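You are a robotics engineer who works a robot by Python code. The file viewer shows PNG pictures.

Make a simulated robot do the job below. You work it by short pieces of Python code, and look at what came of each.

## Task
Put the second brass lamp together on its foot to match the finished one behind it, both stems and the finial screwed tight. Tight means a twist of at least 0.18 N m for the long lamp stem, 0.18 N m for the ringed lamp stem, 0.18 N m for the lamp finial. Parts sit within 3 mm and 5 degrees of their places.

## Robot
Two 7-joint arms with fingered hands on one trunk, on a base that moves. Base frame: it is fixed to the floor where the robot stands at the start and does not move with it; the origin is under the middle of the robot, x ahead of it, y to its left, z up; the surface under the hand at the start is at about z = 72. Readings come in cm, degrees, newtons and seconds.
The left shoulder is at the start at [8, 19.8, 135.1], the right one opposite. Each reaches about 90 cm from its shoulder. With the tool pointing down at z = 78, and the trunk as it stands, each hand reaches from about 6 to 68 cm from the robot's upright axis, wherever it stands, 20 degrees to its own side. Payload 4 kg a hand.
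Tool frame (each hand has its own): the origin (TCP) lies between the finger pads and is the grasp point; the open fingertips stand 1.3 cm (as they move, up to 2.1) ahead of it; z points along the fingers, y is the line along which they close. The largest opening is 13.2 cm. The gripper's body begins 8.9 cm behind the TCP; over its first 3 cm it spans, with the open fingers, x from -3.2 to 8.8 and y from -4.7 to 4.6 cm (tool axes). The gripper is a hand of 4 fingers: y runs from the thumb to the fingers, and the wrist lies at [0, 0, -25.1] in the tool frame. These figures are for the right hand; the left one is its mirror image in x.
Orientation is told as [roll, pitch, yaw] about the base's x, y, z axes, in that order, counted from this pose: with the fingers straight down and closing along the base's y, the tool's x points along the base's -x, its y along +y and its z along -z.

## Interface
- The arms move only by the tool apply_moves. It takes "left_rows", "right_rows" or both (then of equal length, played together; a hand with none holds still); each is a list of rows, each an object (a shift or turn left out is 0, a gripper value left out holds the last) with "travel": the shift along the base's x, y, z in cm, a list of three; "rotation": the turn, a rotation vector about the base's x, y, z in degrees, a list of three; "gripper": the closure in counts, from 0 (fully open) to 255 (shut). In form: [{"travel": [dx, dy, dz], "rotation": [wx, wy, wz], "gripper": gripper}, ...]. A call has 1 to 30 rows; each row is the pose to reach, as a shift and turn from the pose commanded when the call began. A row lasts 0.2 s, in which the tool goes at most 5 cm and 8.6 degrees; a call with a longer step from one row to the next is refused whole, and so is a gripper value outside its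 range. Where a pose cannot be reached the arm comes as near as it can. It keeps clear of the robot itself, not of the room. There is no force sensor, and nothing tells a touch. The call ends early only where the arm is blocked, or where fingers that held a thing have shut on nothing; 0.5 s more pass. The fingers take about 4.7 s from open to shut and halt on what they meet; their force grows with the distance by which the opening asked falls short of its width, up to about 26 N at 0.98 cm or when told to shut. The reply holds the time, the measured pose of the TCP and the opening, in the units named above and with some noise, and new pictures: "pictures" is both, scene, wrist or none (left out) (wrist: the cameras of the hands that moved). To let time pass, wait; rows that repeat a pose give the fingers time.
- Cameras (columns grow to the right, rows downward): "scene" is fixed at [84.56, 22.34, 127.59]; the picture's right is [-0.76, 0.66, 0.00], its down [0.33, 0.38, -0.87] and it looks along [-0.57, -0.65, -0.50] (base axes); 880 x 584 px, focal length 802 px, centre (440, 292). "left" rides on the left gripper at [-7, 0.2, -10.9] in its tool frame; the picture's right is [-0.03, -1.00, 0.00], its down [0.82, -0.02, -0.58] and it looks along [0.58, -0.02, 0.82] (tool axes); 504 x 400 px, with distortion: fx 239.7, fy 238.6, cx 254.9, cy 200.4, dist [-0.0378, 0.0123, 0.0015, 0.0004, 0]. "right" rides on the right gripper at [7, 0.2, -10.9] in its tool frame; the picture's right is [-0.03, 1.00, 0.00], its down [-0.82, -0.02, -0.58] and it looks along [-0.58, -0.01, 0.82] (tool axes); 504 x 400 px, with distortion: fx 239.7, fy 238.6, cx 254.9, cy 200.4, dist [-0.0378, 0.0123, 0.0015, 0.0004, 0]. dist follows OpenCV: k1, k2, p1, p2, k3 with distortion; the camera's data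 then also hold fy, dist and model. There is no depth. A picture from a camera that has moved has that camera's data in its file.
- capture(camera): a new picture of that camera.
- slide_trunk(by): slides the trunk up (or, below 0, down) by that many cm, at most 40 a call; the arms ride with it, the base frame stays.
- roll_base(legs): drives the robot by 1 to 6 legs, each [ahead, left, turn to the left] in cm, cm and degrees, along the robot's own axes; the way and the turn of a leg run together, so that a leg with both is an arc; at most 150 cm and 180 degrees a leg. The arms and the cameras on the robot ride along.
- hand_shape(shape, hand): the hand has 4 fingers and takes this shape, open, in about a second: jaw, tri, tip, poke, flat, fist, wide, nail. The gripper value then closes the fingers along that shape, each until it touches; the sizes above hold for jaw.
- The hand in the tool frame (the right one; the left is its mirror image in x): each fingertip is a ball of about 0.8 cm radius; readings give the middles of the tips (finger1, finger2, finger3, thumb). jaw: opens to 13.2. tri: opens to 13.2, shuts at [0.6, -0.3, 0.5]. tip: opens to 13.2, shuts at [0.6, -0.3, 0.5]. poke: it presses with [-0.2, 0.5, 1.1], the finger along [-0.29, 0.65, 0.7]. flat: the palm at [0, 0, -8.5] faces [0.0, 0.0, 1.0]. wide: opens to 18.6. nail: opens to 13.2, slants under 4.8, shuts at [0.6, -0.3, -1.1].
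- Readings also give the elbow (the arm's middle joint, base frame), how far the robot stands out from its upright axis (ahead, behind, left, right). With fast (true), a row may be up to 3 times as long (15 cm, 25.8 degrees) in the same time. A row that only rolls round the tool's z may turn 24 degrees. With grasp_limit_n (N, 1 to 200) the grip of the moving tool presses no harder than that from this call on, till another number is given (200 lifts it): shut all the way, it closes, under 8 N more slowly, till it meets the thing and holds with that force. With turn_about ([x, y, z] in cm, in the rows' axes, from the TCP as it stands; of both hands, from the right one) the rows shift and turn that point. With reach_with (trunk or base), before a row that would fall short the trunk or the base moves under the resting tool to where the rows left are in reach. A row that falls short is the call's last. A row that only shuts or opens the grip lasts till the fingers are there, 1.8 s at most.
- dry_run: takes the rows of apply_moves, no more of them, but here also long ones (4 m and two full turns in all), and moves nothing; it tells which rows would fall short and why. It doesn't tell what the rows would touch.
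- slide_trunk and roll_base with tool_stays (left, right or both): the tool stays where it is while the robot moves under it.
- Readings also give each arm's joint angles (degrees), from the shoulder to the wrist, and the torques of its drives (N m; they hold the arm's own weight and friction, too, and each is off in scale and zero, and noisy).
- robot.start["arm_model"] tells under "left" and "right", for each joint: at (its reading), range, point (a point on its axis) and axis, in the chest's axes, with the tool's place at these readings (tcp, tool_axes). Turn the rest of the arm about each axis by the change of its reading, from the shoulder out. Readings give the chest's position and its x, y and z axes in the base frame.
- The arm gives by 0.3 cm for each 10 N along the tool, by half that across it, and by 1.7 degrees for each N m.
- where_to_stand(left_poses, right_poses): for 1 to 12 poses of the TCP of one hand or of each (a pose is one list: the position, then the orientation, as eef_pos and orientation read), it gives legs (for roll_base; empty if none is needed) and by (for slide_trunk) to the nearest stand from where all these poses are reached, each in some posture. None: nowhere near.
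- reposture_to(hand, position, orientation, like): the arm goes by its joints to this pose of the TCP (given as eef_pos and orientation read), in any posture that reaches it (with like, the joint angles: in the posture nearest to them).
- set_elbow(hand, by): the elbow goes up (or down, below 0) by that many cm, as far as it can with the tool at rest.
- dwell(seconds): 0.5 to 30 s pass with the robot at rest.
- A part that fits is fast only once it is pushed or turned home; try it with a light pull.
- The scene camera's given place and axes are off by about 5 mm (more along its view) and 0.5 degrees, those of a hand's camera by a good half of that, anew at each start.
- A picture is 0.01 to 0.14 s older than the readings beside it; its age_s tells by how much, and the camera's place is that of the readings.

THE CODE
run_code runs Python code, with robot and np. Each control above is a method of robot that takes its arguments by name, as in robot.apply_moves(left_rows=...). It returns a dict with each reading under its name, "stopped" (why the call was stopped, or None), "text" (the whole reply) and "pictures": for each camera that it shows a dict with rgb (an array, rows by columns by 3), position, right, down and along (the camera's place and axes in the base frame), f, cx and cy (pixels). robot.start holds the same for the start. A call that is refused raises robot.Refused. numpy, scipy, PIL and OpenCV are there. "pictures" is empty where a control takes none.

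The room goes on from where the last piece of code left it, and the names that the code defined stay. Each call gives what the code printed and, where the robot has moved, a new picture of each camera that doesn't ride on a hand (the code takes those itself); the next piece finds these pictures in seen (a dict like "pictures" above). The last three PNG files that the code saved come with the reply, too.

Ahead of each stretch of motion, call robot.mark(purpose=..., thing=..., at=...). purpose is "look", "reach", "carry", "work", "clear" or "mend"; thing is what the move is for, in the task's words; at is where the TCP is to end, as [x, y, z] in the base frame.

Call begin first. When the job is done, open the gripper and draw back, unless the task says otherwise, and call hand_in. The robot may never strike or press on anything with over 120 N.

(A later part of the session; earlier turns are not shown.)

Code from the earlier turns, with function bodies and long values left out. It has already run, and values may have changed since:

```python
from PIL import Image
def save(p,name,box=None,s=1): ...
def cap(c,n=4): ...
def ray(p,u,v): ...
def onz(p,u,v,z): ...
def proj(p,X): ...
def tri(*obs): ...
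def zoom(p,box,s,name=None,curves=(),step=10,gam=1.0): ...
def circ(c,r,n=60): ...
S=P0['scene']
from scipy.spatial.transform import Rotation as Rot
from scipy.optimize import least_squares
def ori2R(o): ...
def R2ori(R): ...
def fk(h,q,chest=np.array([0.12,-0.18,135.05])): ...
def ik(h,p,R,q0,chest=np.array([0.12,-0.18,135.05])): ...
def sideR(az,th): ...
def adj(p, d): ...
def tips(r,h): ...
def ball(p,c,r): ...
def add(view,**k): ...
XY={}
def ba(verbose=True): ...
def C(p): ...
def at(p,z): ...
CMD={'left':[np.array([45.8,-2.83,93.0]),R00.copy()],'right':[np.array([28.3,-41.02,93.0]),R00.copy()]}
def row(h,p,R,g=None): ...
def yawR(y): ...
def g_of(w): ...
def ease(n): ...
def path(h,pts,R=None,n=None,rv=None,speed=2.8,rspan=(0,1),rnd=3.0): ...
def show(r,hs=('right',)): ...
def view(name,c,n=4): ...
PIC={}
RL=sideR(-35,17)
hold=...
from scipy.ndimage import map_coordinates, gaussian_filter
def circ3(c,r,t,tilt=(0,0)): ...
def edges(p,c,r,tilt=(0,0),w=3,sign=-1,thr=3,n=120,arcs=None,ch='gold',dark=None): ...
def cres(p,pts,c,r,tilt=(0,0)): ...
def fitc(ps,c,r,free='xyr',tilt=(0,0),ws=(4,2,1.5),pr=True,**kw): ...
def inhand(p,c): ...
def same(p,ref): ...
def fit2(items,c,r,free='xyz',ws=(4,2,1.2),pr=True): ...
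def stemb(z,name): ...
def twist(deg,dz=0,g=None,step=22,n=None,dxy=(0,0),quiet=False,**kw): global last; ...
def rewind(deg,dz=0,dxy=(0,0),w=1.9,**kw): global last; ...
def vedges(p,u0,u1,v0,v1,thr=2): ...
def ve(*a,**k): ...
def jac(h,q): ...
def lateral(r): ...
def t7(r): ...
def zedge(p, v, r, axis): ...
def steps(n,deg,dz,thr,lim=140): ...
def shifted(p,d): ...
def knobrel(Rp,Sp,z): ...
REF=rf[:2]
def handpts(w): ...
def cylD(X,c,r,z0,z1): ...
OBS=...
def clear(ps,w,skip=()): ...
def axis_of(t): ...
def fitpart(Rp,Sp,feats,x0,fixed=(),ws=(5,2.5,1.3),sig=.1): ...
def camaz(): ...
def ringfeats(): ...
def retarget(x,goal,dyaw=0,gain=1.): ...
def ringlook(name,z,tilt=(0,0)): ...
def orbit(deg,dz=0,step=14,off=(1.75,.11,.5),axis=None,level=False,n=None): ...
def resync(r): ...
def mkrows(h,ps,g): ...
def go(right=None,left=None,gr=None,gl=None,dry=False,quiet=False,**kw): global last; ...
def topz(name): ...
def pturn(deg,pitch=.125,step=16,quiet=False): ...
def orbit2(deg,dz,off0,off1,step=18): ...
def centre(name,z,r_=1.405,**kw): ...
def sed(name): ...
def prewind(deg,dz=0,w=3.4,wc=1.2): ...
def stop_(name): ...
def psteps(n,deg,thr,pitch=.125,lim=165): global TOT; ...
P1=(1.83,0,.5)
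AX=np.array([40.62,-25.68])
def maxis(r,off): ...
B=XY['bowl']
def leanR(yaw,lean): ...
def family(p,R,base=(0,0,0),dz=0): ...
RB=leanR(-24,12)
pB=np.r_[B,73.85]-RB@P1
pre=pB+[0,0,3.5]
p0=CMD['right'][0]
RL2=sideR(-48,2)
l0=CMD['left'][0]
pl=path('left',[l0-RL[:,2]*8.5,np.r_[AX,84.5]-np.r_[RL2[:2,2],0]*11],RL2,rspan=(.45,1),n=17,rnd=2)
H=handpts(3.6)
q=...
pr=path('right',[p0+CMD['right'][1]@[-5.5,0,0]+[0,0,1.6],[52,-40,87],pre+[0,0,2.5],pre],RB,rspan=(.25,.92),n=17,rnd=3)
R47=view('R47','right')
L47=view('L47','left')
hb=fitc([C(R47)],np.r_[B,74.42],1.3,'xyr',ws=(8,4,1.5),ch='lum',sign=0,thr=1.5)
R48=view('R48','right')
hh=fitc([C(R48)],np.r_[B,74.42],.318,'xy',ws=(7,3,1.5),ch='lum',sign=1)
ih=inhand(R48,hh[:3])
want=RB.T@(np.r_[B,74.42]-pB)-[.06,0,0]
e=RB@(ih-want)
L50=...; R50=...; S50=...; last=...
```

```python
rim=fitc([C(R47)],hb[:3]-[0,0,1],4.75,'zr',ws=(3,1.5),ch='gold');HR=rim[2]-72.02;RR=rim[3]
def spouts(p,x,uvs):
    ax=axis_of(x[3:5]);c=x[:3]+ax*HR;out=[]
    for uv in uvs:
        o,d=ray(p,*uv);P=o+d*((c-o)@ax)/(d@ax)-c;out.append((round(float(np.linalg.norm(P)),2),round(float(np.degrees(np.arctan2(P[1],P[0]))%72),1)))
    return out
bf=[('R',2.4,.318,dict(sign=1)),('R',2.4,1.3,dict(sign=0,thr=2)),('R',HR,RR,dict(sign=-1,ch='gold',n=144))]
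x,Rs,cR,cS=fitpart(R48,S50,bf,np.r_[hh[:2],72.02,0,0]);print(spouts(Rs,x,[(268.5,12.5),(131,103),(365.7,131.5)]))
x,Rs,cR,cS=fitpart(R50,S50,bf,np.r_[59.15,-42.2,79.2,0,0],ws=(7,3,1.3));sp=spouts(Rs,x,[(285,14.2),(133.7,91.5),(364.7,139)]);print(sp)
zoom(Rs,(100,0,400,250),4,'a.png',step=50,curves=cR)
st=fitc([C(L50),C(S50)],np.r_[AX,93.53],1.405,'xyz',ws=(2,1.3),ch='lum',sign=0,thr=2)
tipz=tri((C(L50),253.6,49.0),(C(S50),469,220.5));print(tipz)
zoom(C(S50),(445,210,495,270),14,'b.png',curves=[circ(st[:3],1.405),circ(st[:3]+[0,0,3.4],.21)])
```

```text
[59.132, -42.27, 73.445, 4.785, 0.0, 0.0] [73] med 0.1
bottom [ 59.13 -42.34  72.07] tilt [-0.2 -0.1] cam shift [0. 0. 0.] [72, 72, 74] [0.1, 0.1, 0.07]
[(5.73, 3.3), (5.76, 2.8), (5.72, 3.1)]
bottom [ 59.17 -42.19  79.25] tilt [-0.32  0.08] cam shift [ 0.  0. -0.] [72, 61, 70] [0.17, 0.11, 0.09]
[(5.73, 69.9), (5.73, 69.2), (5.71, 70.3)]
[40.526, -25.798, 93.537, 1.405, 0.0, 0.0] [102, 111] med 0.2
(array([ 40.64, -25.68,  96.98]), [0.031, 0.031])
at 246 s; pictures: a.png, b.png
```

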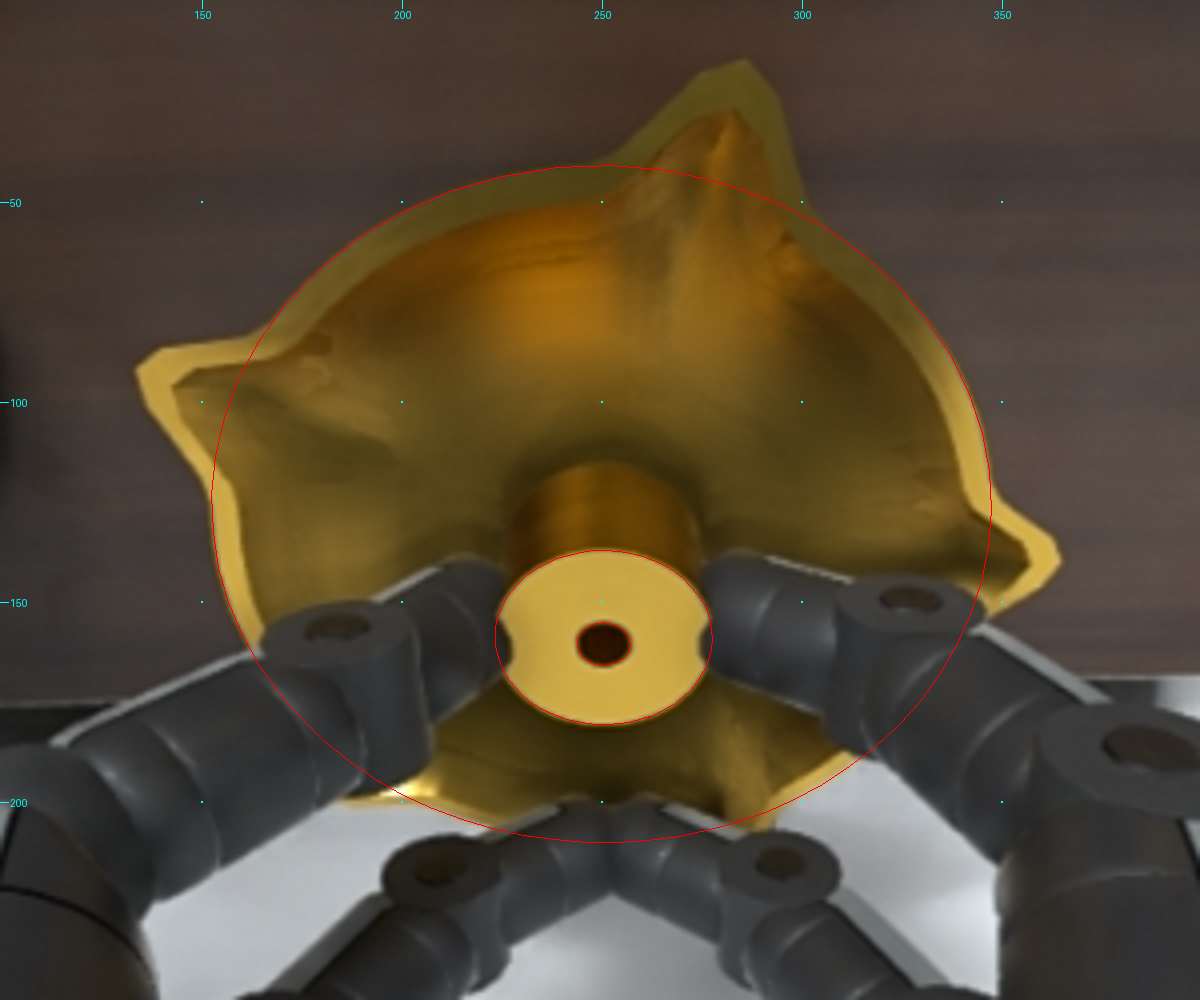

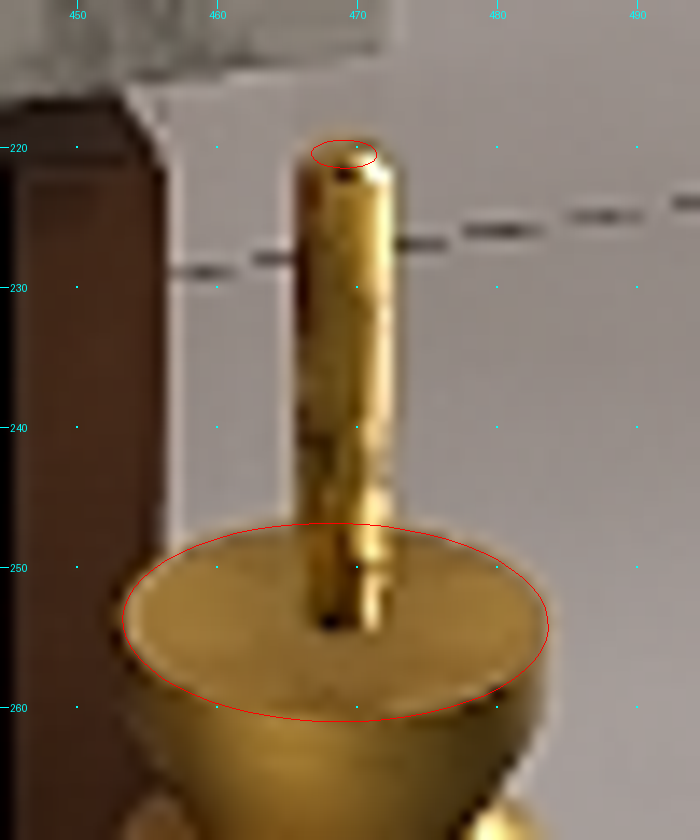

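```python
ib=inhand(R50,x[:3]);print(ib)
R2_=Rot.from_rotvec([0,0,32.7],degrees=True).as_matrix()@CMD['right'][1]
F=np.array([40.58,-25.73]);tgt=np.r_[F,97.6]-R2_@ib
p0=CMD['right'][0]
pr=path('right',[p0+[-4,4,14],tgt+[7,-6,2.2],tgt+[0,0,2.2],tgt],R2_,rspan=(.1,.9),n=18,rnd=3)
print(clear(pr,2,skip=('lcam',)),[ (round(float(np.linalg.norm((p+R@ib)[:2]-F)),1),round(float((p+R@ib)[2]),1)) for p,R in pr[6:]])
d=go(pr,dry=True)
def bowllook(name,z):
    Rp=view('R'+name,'right');Sp=view('S'+name,'scene',8);Lp=view('L'+name,'left',8)
    x,Rs,cR,cS=fitpart(Rp,Sp,bf,np.r_[F,z,0,0],ws=(7,3,1.3));print('in hand',inhand(Rp,x[:3]))
    Lq=same(Lp,L50)
    im=Image.new('RGB',(1440,1340))
    im.paste(zoom(Lq,(173,0,333,75),9,curves=[circ(st[:3]+[0,0,3.4],.21),[st[:3]+[0,0,3.4],st[:3]+[0,0,7]]]+cR),(0,0))
    im.paste(zoom(C(Sp),(389,175,549,249),9,curves=[circ(st[:3]+[0,0,3.4],.21),[st[:3]+[0,0,3.4],st[:3]+[0,0,7]]]+cR),(0,675));im.save('a.png');return x,Lq,C(Sp)
if 'every row' in d['text']:
    r=go(pr);x,Lq,Sq=bowllook('51',97.6)
```

```text
[2.23 0.12 2.17]
{'refplate': 9.14, 'refstem': 9.7, 'refbowl': 7.26, 'new': 4.87, 'fin': 26.93, 'stud': 1.78} [(19.9, 91.6), (18.2, 93.8), (15.9, 95.4), (13.6, 96.9), (11.2, 98.4), (8.7, 99.5), (5.9, 99.8), (3.2, 99.8), (1.0, 99.8), (0.0, 98.9), (0.0, 97.9), (0.0, 97.6)]
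18 every row is in reach
t 251.2 stopped None chest [0.1, -0.07, 142.04]
right [42.27, -25.45, 100.3] [0.4, -11.7, 8.5] cmd [ 42.3  -25.59 100.19] [ -0.  -12.    8.7] w 1.25
  tips [[1.78, 1.79, 0.56], [-1.8, 0.67, 0.37], [-1.79, -0.37, 0.4], [1.97, -1.65, 0.52]]
  q [12.8, -29.1, 51.0, 97.3, 131.8, 138.8, 17.5] tau [-0.06, 6.3, 12.03, 7.66, 0.03, -0.05, -0.01]
bottom [ 40.33 -25.56  97.64] tilt [0.34 0.46] cam shift [ 0.   -0.    0.05] [72, 50, 61] [0.41, 0.2, 0.14]
in hand [2.23 0.11 2.15]
at 251 s; pictures: scene, a.png
```

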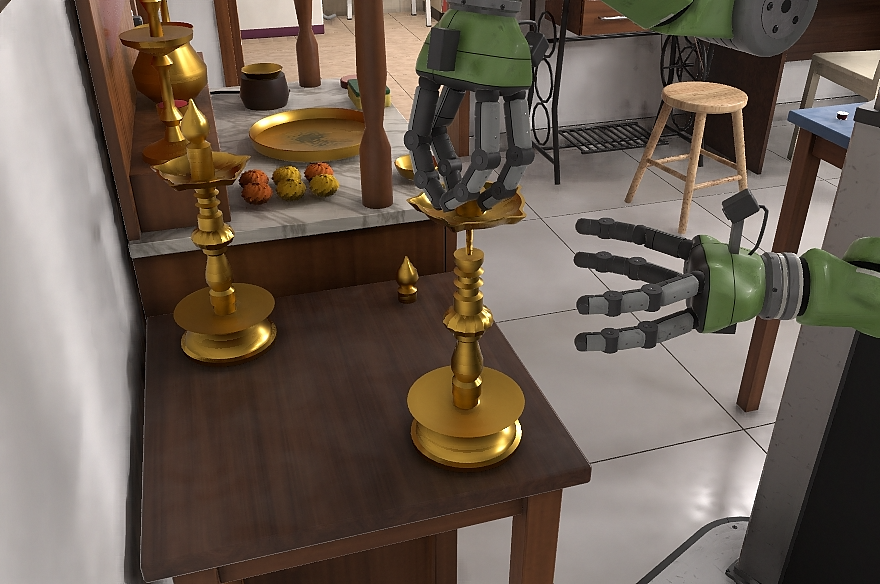

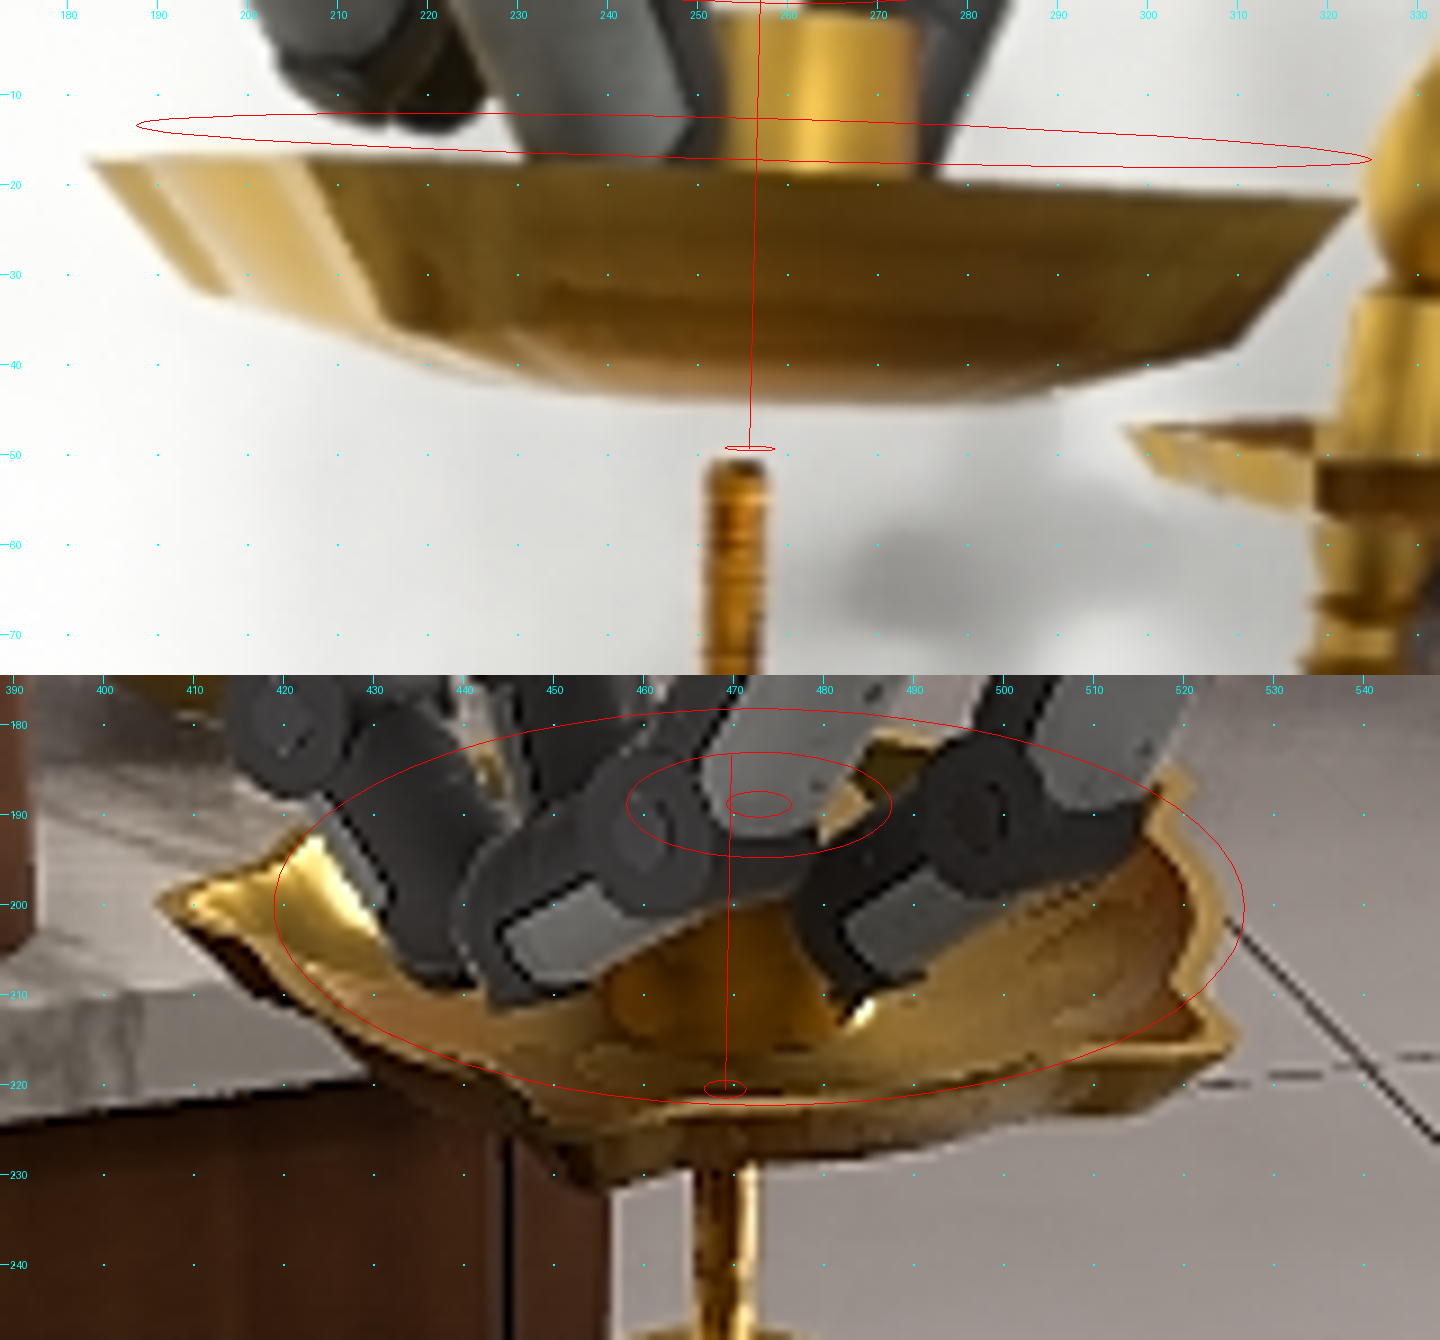

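```python
def hedges(p,v0,v1,u0,u1,thr=4,ch='gold'):
    I=p['rgb'][v0:v1,u0:u1].astype(float);Y=I@([.6,.4,-1] if ch=='gold' else [.3,.5,.2]);pr=Y.mean(0);s=np.arange(0,len(pr)-1,.05);g=np.gradient(gaussian_filter(np.interp(s,np.arange(len(pr)),pr),10),.05);a=np.abs(g)
    return [(float(round(u0+s[i],2)),float(round(g[i],1))) for i in range(1,len(s)-1) if a[i]>thr and a[i]>a[i-1] and a[i]>=a[i+1]]
print('L stud',hedges(Lq,56,62,245,265,ch='lum',thr=15),hedges(Lq,80,86,243,263,ch='lum',thr=15),'hub',hedges(Lq,8,14,266,282,thr=6),hedges(Lq,8,14,266,282,thr=6,ch='lum'))
print('S stud',hedges(Sq,236,242,460,478,thr=10),'rim',hedges(Sq,200,204,515,532,thr=8))
print(proj(Lq,[st[:3]+[0,0,z] for z in (1.0,2.7,6)]),proj(Sq,[st[:3]+[0,0,z] for z in (1.5,5.4)]))
def fitb(v):
    c=v[:3];pts=np.array([c+5.73*np.array([np.cos(t),np.sin(t),0]) for t in np.radians(v[3]+72*np.arange(5))]);r=[]
    for p,obs,du in [(Lq,[(182,17.3),(323.3,22)],[1.6,-1.5]),(Sq,[(405.7,199.5),(526.5,215.5),(450,226),(521,186.5)],[0,0])]:
        uv=proj(p,pts)
        for o in obs: o=np.array(o)+du;r+=list(uv[np.argmin(np.linalg.norm(uv-o,axis=1))]-o)
    return np.array(r)
s=least_squares(fitb,[40.4,-25.7,98.9,30.5]);print(s.x,s.fun,'offset',s.x[:3]-st[:3])
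```

```text
L stud [(251.15, -61.9), (254.1, 26.3), (257.55, 42.5)] [(250.4, -56.7), (252.65, 18.2), (256.65, 38.4)] hub [(274.05, -24.7)] [(267.05, -9.4), (274.4, -19.9), (279.85, 48.0)]
S stud [(465.6, 19.0), (470.35, 15.4), (472.45, -26.8)] rim [(520.95, 10.4), (524.55, -24.6)]
[[255.01  82.44]
 [255.56  59.47]
 [256.82   7.54]] [[468.74 239.34]
 [469.46 200.15]]
[ 40.38 -25.77  98.92  30.14] [ 0.41  0.65 -0.23 -0.87  1.    0.04 -0.8   0.91  0.52  0.52 -0.56 -1.05] offset [-0.15  0.03  5.38]
at 251 s; pictures: none, as the robot has not moved
```

```python
r=go(path('right',[CMD['right'][0]+[.11,-.05,-.3],CMD['right'][0]+[.11,-.05,-1.15]],n=4))
x,Lq,Sq=bowllook('52',96.5)
print('L stud',hedges(Lq,66,72,245,265,ch='lum',thr=15),'hub',hedges(Lq,22,28,266,282,thr=6))
print('S stud',hedges(Sq,243,247,460,478,thr=10),'rim',hedges(Sq,210,214,515,532,thr=8))
```

```text
t 252.5 stopped None chest [0.1, -0.06, 142.04]
right [42.43, -25.6, 99.18] [0.5, -11.7, 8.5] cmd [ 42.41 -25.64  99.04] [ -0.  -12.    8.7] w 1.25
  tips [[1.78, 1.79, 0.56], [-1.8, 0.67, 0.37], [-1.79, -0.37, 0.4], [1.85, -1.59, 0.55]]
  q [12.9, -28.1, 48.5, 97.3, 133.8, 136.1, 19.2] tau [0.22, 6.56, 11.94, 8.2, -0.08, -0.34, 0.0]
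bottom [ 40.54 -25.61  96.45] tilt [0.2  0.96] cam shift [ 0.02 -0.    0.01] [72, 56, 62] [0.26, 0.18, 0.17]
in hand [2.19 0.1  2.18]
L stud [(250.8, -60.6), (254.25, 19.3), (257.15, 36.7)] hub [(272.0, -21.6)]
S stud [(465.4, 19.7), (472.15, -20.7)] rim [(522.05, -23.2)]
at 252 s; pictures: scene, a.png
```

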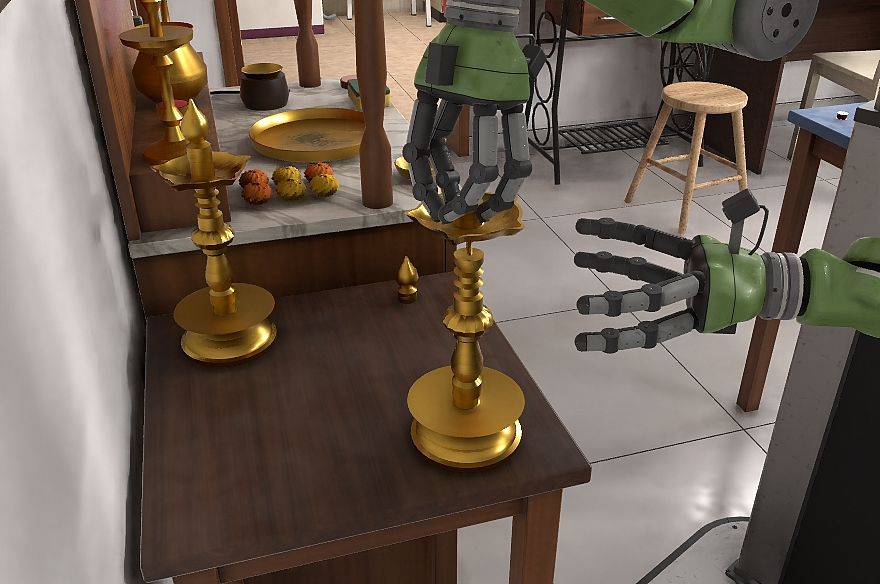

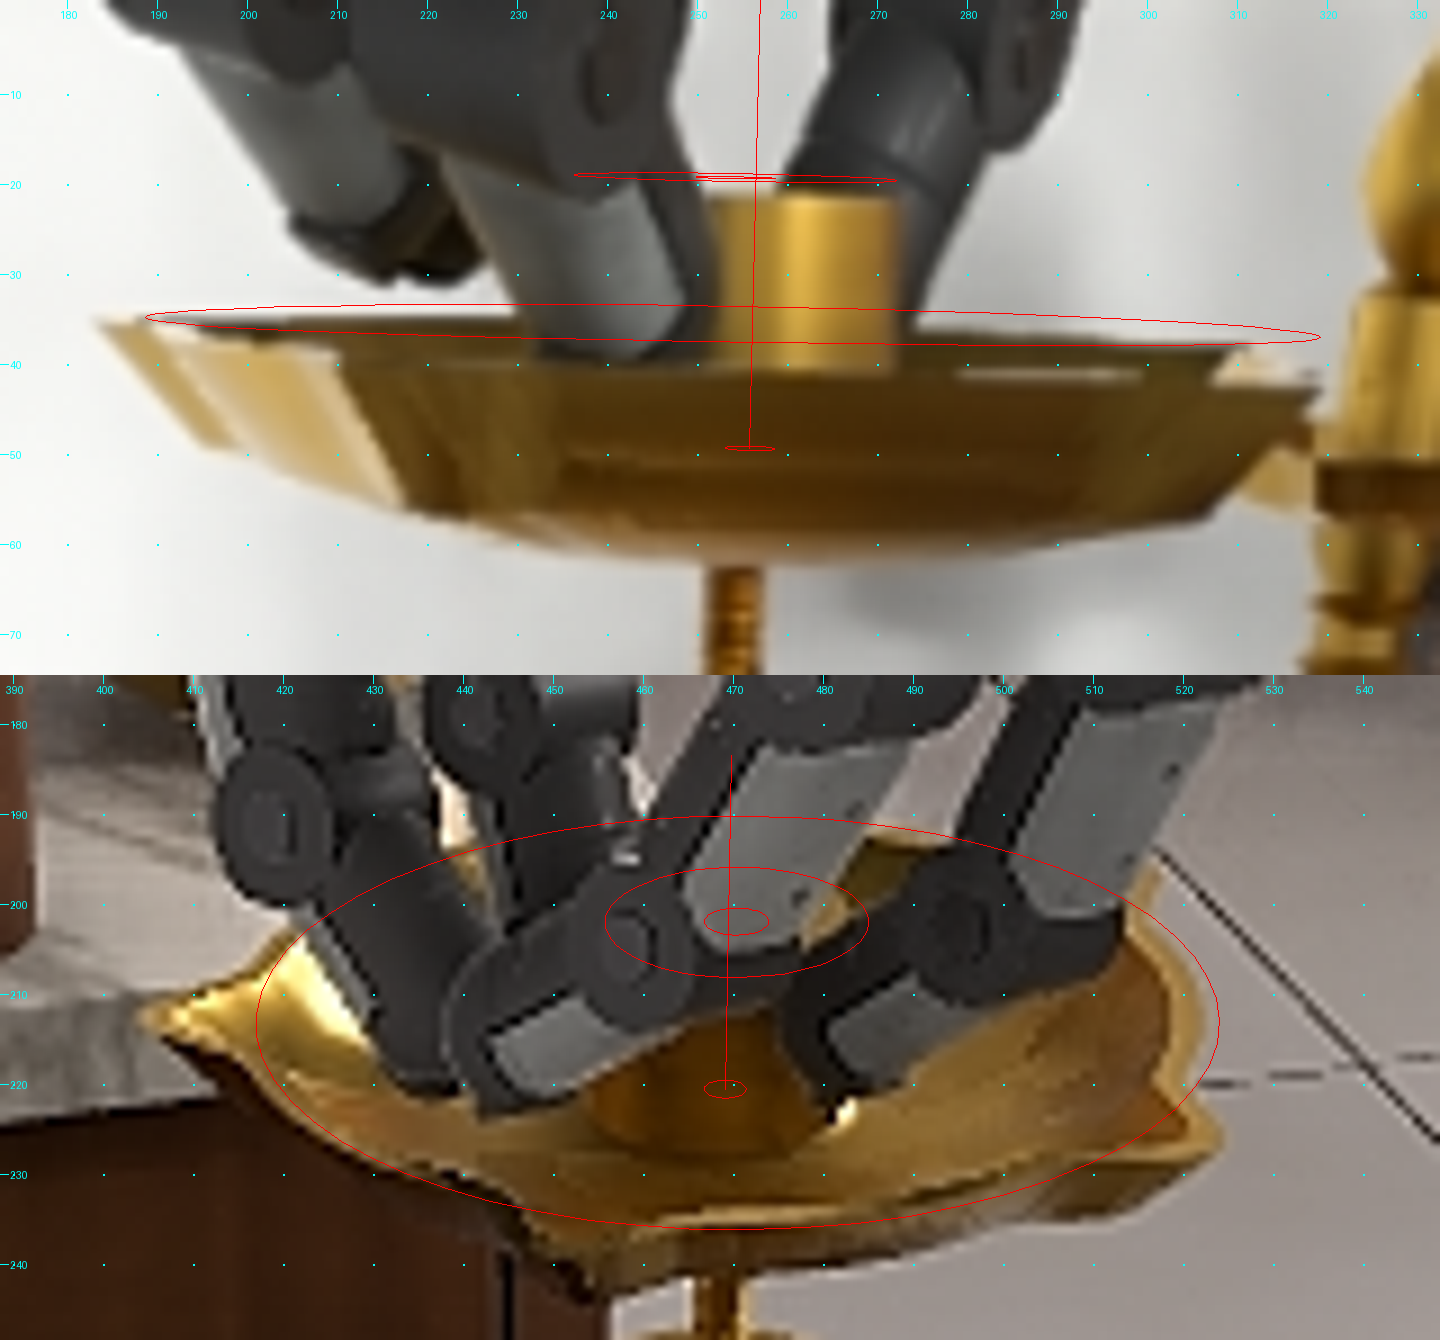

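```python
r=go(path('right',[CMD['right'][0]+[-.04,0,-2.82]],n=6))
R53=view('R53','right');L53=view('L53','left',6);S53=view('S53','scene',6)
zoom(C(L53),(170,30,350,130),7,'a.png',step=20,curves=[circ(st[:3],1.405)])
zoom(C(R53),(100,0,400,250),3,'b.png',step=50)
fb=[circ(at('fin',z),rr) for z,rr in [(72,1.3),(73.2,1.35),(75.5,1.55),(78.5,.1)]]
im=Image.new('RGB',(1560,900));im.paste(zoom(C(S),(385,248,430,308),15,curves=fb,gam=.6),(0,0));im.paste(zoom(C(L50),(310,0,355,45),19,gam=.7),(690,0));im.save('c.png')
```

```text
t 254.2 stopped None chest [0.05, -0.02, 142.05]
right [42.34, -25.62, 96.52] [0.4, -11.7, 8.5] cmd [ 42.37 -25.64  96.22] [ -0.  -12.    8.7] w 1.25
  tips [[1.78, 1.79, 0.56], [-1.8, 0.67, 0.37], [-1.79, -0.37, 0.4], [1.75, -1.52, 0.48]]
  q [12.9, -26.7, 43.2, 97.4, 138.1, 129.5, 23.4] tau [0.33, 6.68, 11.58, 8.03, -0.25, -0.48, -0.12]
at 254 s; pictures: scene, a.png, b.png, c.png
```

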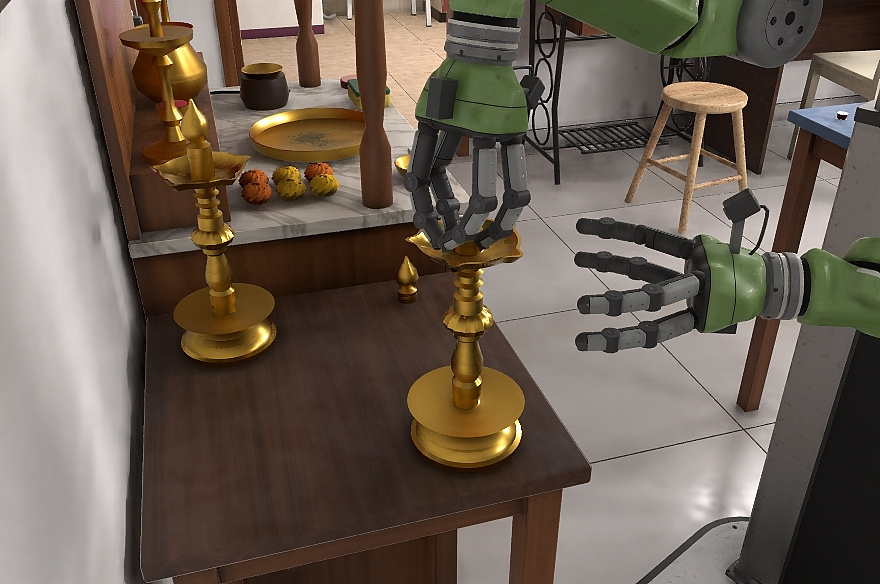

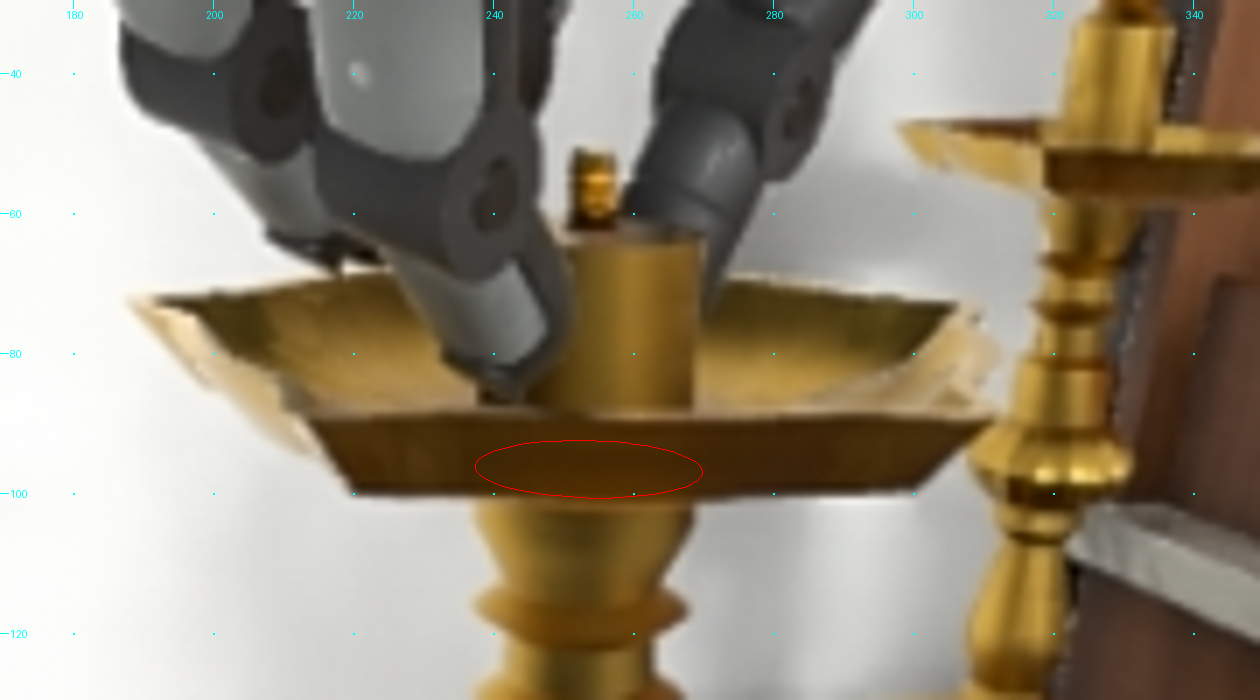

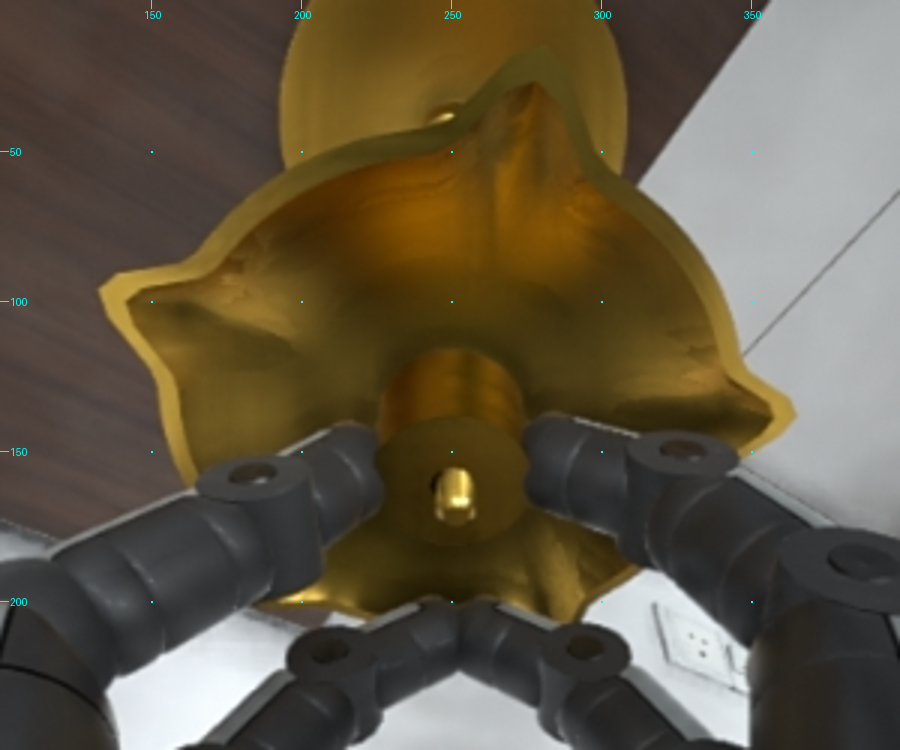

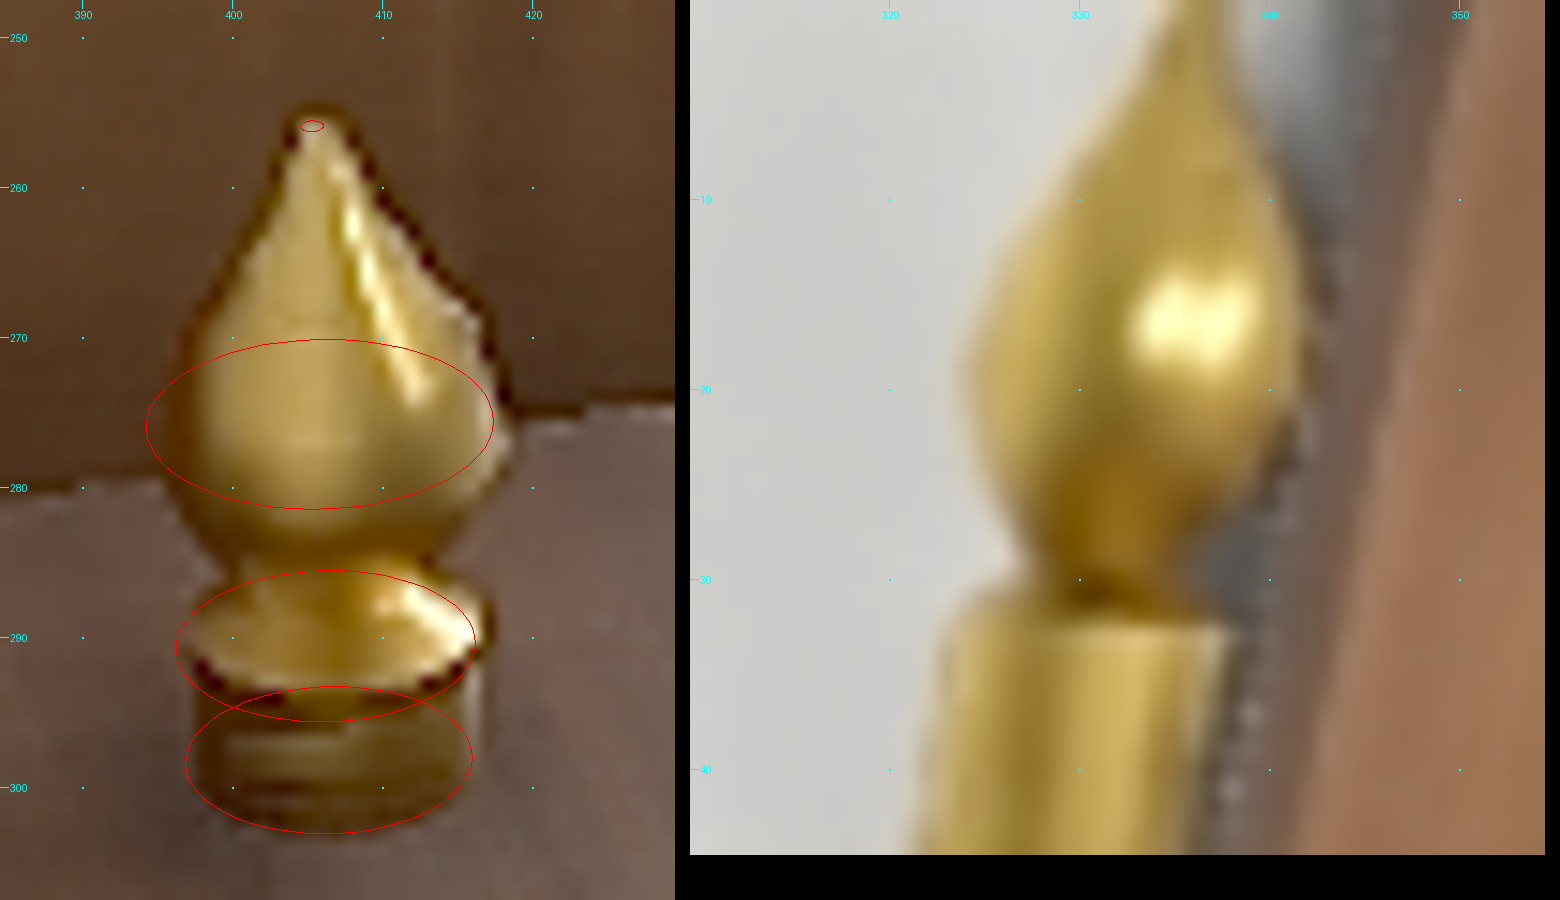

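```python
import inspect
S=view('S60','scene',6);L=view('L60','left',6);Rr=view('R60','right',6)
Image.fromarray(S['rgb']).save('a.png')
zoom(L,(150,0,360,160),5,'b.png',step=20)
Image.fromarray(Rr['rgb']).resize((1008,800),Image.BICUBIC).save('c.png')
print(last['text'])
print(OBS, XY)
```

```text
time_s: 254.2
left_eef_pos: [33.15, -17.44, 91.63]
left_orientation: [-5.8, -87.8, -42.6]
left_gripper_width: 13.09
left_shape: jaw
left_fingertips: [[-1.93, 7.38, 0.49], [1.81, 7.43, 0.45], [1.8, -7.39, 0.48], [-1.93, -7.36, 0.52]]
left_joint angles: [-65.5, -11.9, -8.5, 85.7, 30.6, 32.5, 47.1]
left_joint torques: [-0.67, 3.55, 3.32, 6.4, -0.38, 0.57, -0.03]
left_elbow: [5.37, 25.3, 108.9]
right_eef_pos: [42.34, -25.62, 96.52]
right_orientation: [0.4, -11.7, 8.5]
right_gripper_width: 1.25
right_shape: tri
right_fingertips: [[1.78, 1.79, 0.56], [-1.8, 0.67, 0.37], [-1.79, -0.37, 0.4], [1.75, -1.52, 0.48]]
right_joint angles: [12.9, -26.7, 43.2, 97.4, 138.1, 129.5, 23.4]
right_joint torques: [0.33, 6.68, 11.58, 8.03, -0.25, -0.48, -0.12]
right_elbow: [8.4, -20.14, 111.88]
right joints allow a turn about the tool's z of: [150.0, -200.0]
trunk travel left (down, up): [-83.0, 1.0]
robot x, y, heading: [-0.26, -0.24, 0.1]
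stands out: [45.5, 27.5, 32.8, 32.3]
chest position: [0.05, -0.02, 142.05]
chest axes: [[1.0, 0.0, -0.0006], [0.0, 1.0, 0.0002], [0.0006, -0.0002, 1.0]]
{'refplate': (array([ 50.87, -58.23]), 6.05, 72, 76.95), 'refstem': (array([ 50.87, -58.23]), 2.5, 77, 102.6), 'refbowl': (array([ 50.87, -58.23]), 5.9, 93.5, 95.8), 'new': (array([ 40.62, -25.68]), 2.5, 72, 93.6), 'fin': (array([ 27.74, -51.75]), 1.6, 72, 78.6), 'lcam': (array([ 33.3, -20.2]), 2, 82, 87.6), 'stud': (array([ 40.62, -25.68]), 0.4, 93, 97)} {'foot': array([ 44.57, -26.54]), 'plate': array([ 34.06, -43.12]), 'fin': array([ 27.74, -51.75]), 'long': array([ 43.69, -47.69]), 'ring': array([ 41.21, -53.32]), 'bowl': array([ 59.22, -42.52]), 'knob': array([ 57.51, -29.21]), 'c1': array([ 34.1 , -13.96]), 'c2': array([ 73.9, -31.4]), 'foot1': array([ 36.55, -24.44])}
at 254 s; pictures: a.png, b.png, c.png
```

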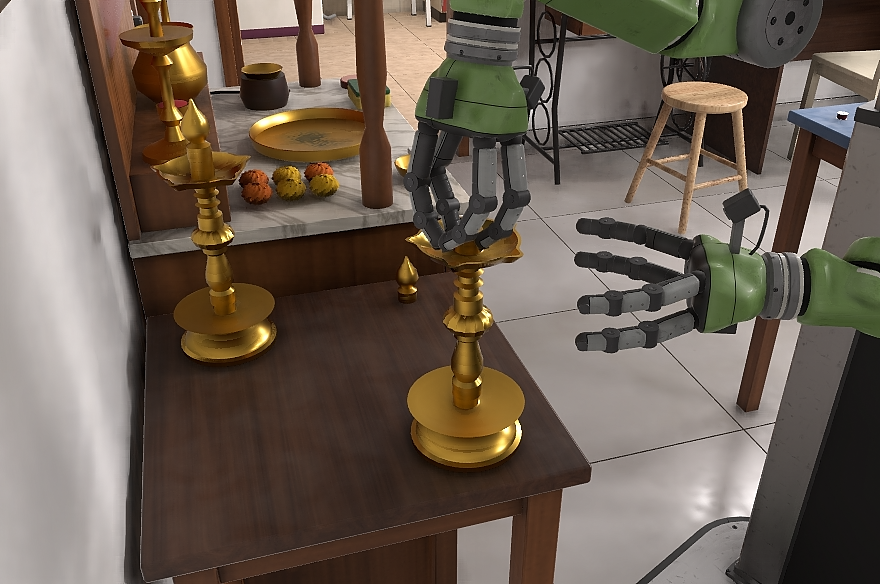

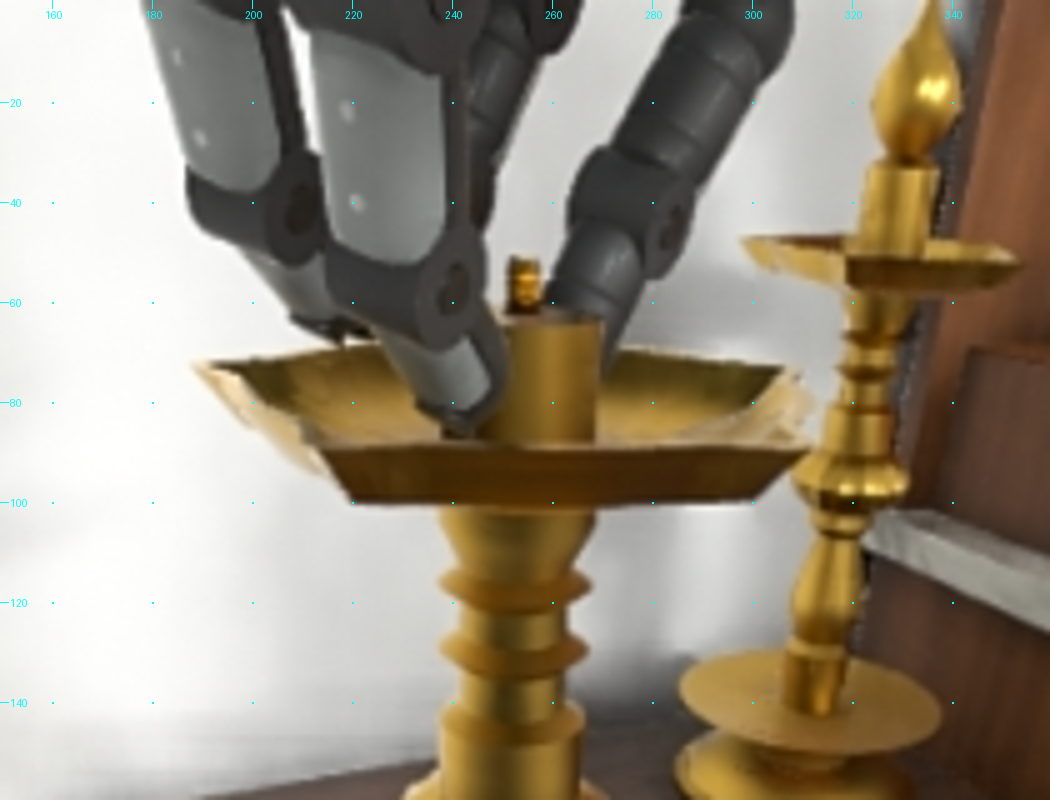

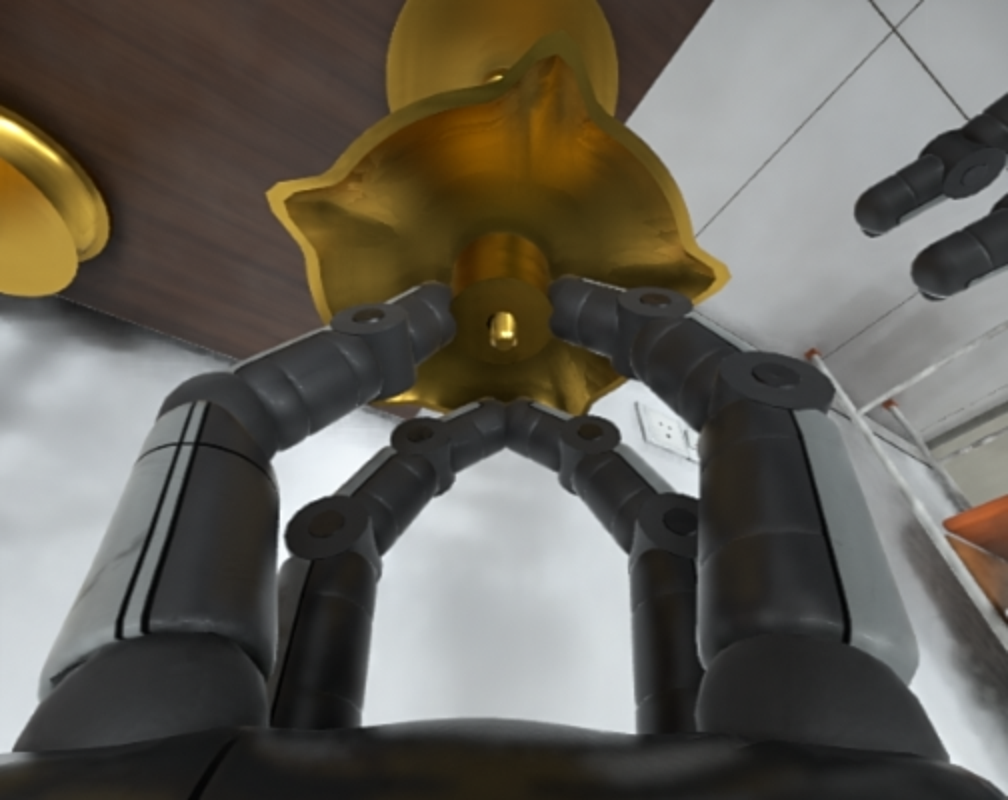

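```python
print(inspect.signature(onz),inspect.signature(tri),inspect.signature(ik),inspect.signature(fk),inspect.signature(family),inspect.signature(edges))
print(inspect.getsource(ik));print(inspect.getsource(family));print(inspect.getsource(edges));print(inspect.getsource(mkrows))
Sc=C(S)
for uv in [(146,316),(300,295),(440,275),(590,463),(142,578)]: print(uv,onz(Sc,uv,72))
for z in (74,76,78,80,82): print(z,'marble edge',onz(Sc,(135,243),z),onz(Sc,(410,216),z),'pillar foot',onz(Sc,(378,203),z))
print([(k,np.round(v['position'],0).tolist()) for k,v in PIC.items() if v['cam']=='right'])
zoom(S,(385,245,430,310),14,'a.png',step=10,gam=.7)
zoom(S,(170,90,225,190),10,'b.png',step=10,gam=.8)
```

```text
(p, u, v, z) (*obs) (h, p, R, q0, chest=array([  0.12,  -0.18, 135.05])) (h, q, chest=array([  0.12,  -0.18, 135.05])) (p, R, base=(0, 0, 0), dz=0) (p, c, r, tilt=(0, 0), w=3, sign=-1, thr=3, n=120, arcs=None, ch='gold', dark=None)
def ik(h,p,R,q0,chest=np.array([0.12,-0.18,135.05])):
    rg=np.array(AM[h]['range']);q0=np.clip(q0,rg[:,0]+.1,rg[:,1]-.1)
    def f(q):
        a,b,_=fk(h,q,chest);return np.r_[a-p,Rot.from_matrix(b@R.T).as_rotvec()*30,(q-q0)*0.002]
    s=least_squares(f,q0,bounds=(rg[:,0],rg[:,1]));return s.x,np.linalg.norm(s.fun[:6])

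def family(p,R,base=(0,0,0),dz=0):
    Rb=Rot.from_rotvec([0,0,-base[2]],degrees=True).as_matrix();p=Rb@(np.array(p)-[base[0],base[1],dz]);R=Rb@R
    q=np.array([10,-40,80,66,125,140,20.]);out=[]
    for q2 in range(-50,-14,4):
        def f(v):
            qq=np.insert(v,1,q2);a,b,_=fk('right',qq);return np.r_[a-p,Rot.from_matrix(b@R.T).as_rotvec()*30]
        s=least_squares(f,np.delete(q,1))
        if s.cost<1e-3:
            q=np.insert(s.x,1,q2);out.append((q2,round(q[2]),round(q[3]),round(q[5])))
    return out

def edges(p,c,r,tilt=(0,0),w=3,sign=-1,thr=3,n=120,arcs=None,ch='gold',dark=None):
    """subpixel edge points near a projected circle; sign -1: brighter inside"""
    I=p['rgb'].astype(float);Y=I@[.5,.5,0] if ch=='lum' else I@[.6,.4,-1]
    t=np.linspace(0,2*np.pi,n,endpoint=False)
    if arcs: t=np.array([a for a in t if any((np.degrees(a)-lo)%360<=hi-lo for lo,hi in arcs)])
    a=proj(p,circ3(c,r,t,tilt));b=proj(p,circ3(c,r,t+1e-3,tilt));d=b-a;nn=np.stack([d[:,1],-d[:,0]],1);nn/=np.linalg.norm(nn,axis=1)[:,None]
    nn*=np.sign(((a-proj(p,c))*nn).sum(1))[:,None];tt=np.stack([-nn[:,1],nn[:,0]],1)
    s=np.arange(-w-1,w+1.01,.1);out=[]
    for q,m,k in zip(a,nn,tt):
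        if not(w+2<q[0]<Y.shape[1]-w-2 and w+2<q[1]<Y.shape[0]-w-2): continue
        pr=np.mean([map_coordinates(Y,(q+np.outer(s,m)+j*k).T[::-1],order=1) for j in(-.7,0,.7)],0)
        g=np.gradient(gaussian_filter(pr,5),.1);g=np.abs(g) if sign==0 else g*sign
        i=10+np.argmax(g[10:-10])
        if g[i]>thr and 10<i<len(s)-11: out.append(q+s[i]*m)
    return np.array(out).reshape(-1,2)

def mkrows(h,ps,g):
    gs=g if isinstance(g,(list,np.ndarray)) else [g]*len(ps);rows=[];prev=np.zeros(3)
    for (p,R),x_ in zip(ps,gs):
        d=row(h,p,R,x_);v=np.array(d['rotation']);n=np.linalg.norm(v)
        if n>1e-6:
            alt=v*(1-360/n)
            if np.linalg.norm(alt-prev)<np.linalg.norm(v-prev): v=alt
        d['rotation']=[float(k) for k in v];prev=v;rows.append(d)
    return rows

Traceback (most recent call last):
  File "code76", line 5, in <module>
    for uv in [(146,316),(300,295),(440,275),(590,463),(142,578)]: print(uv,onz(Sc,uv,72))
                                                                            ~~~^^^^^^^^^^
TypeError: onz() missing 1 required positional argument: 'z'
at 254 s; pictures: none, as the robot has not moved
```

```python
for uv in [(146,316),(300,295),(440,275),(590,463),(142,578)]: print(uv,onz(Sc,*uv,72))
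for z in (74,76,78,80,82): print(z,'marble edge',onz(Sc,135,243,z),onz(Sc,410,216,z),'pillar foot',onz(Sc,378,203,z))
print([(k,np.round(v['position'],0).tolist()) for k,v in PIC.items() if v['cam']=='right'])
zoom(S,(385,245,430,310),14,'a.png',step=10,gam=.7)
zoom(S,(170,90,225,190),10,'b.png',step=10,gam=.8)
```

```text
(146, 316) [ 56.48 -70.59  72.  ]
(300, 295) [ 38.25 -61.96  72.  ]
(440, 275) [ 20.07 -53.64  72.  ]
(590, 463) [ 33.99 -14.2   72.  ]
(142, 578) [ 74.21 -30.03  72.  ]
74 marble edge [ 50.33 -87.99  74.  ] [ 13.51 -68.55  74.  ] pillar foot [ 14.33 -75.9   74.  ]
76 marble edge [ 51.62 -83.92  76.  ] [ 16.16 -65.2   76.  ] pillar foot [ 16.95 -72.27  76.  ]
78 marble edge [ 52.92 -79.84  78.  ] [ 18.82 -61.84  78.  ] pillar foot [ 19.58 -68.64  78.  ]
80 marble edge [ 54.21 -75.76  80.  ] [ 21.47 -58.48  80.  ] pillar foot [ 22.2  -65.01  80.  ]
82 marble edge [ 55.51 -71.69  82.  ] [ 24.13 -55.12  82.  ] pillar foot [ 24.83 -61.38  82.  ]
[('R1', [27.0, -43.0, 90.0]), ('R2', [27.0, -43.0, 85.0]), ('R3', [27.0, -43.0, 85.0]), ('R4', [27.0, -43.0, 87.0]), ('R5', [27.0, -43.0, 86.0]), ('R0', [21.0, -41.0, 104.0]), ('R6', [29.0, -43.0, 85.0]), ('R7', [29.0, -43.0, 85.0]), ('R8', [29.0, -43.0, 87.0]), ('R9', [32.0, -24.0, 92.0]), ('R10', [32.0, -24.0, 89.0]), ('R11', [41.0, -54.0, 96.0]), ('R12', [41.0, -54.0, 87.0]), ('R13', [41.0, -54.0, 86.0]), ('R14', [41.0, -54.0, 88.0]), ('R15', [48.0, -24.0, 94.0]), ('R17', [47.0, -24.0, 93.0]), ('R18', [48.0, -24.0, 93.0]), ('R19', [44.0, -19.0, 92.0]), ('R20', [45.0, -20.0, 92.0]), ('R21', [45.0, -20.0, 92.0]), ('R23', [37.0, -32.0, 92.0]), ('R24', [44.0, -20.0, 92.0]), ('R25', [35.0, -29.0, 92.0]), ('R26', [45.0, -20.0, 92.0]), ('R27', [46.0, -20.0, 92.0]), ('R28', [53.0, -24.0, 88.0]), ('R29', [53.0, -24.0, 84.0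]), ('R30', [36.0, -31.0, 102.0]), ('R31', [36.0, -30.0, 101.0]), ('R32', [36.0, -31.0, 98.0]), ('R33', [42.0, -55.0, 87.0]), ('R34', [43.0, -58.0, 87.0]), ('R35', [43.0, -58.0, 86.0]), ('R36', [46.0, -29.0, 106.0]), ('R37', [46.0, -27.0, 104.0]), ('R38', [46.0, -27.0, 103.0]), ('R39', [44.0, -22.0, 103.0]), ('R40', [44.0, -22.0, 100.0]), ('R41', [47.0, -31.0, 100.0]), ('R46', [37.0, -22.0, 100.0]), ('R47', [53.0, -39.0, 87.0]), ('R48', [53.0, -39.0, 84.0]), ('R49', [53.0, -39.0, 84.0]), ('R50', [53.0, -39.0, 91.0]), ('R51', [33.0, -27.0, 109.0]), ('R52', [33.0, -27.0, 108.0]), ('R53', [33.0, -27.0, 105.0]), ('R60', [33.0, -27.0, 105.0])]
at 254 s; pictures: a.png, b.png
```

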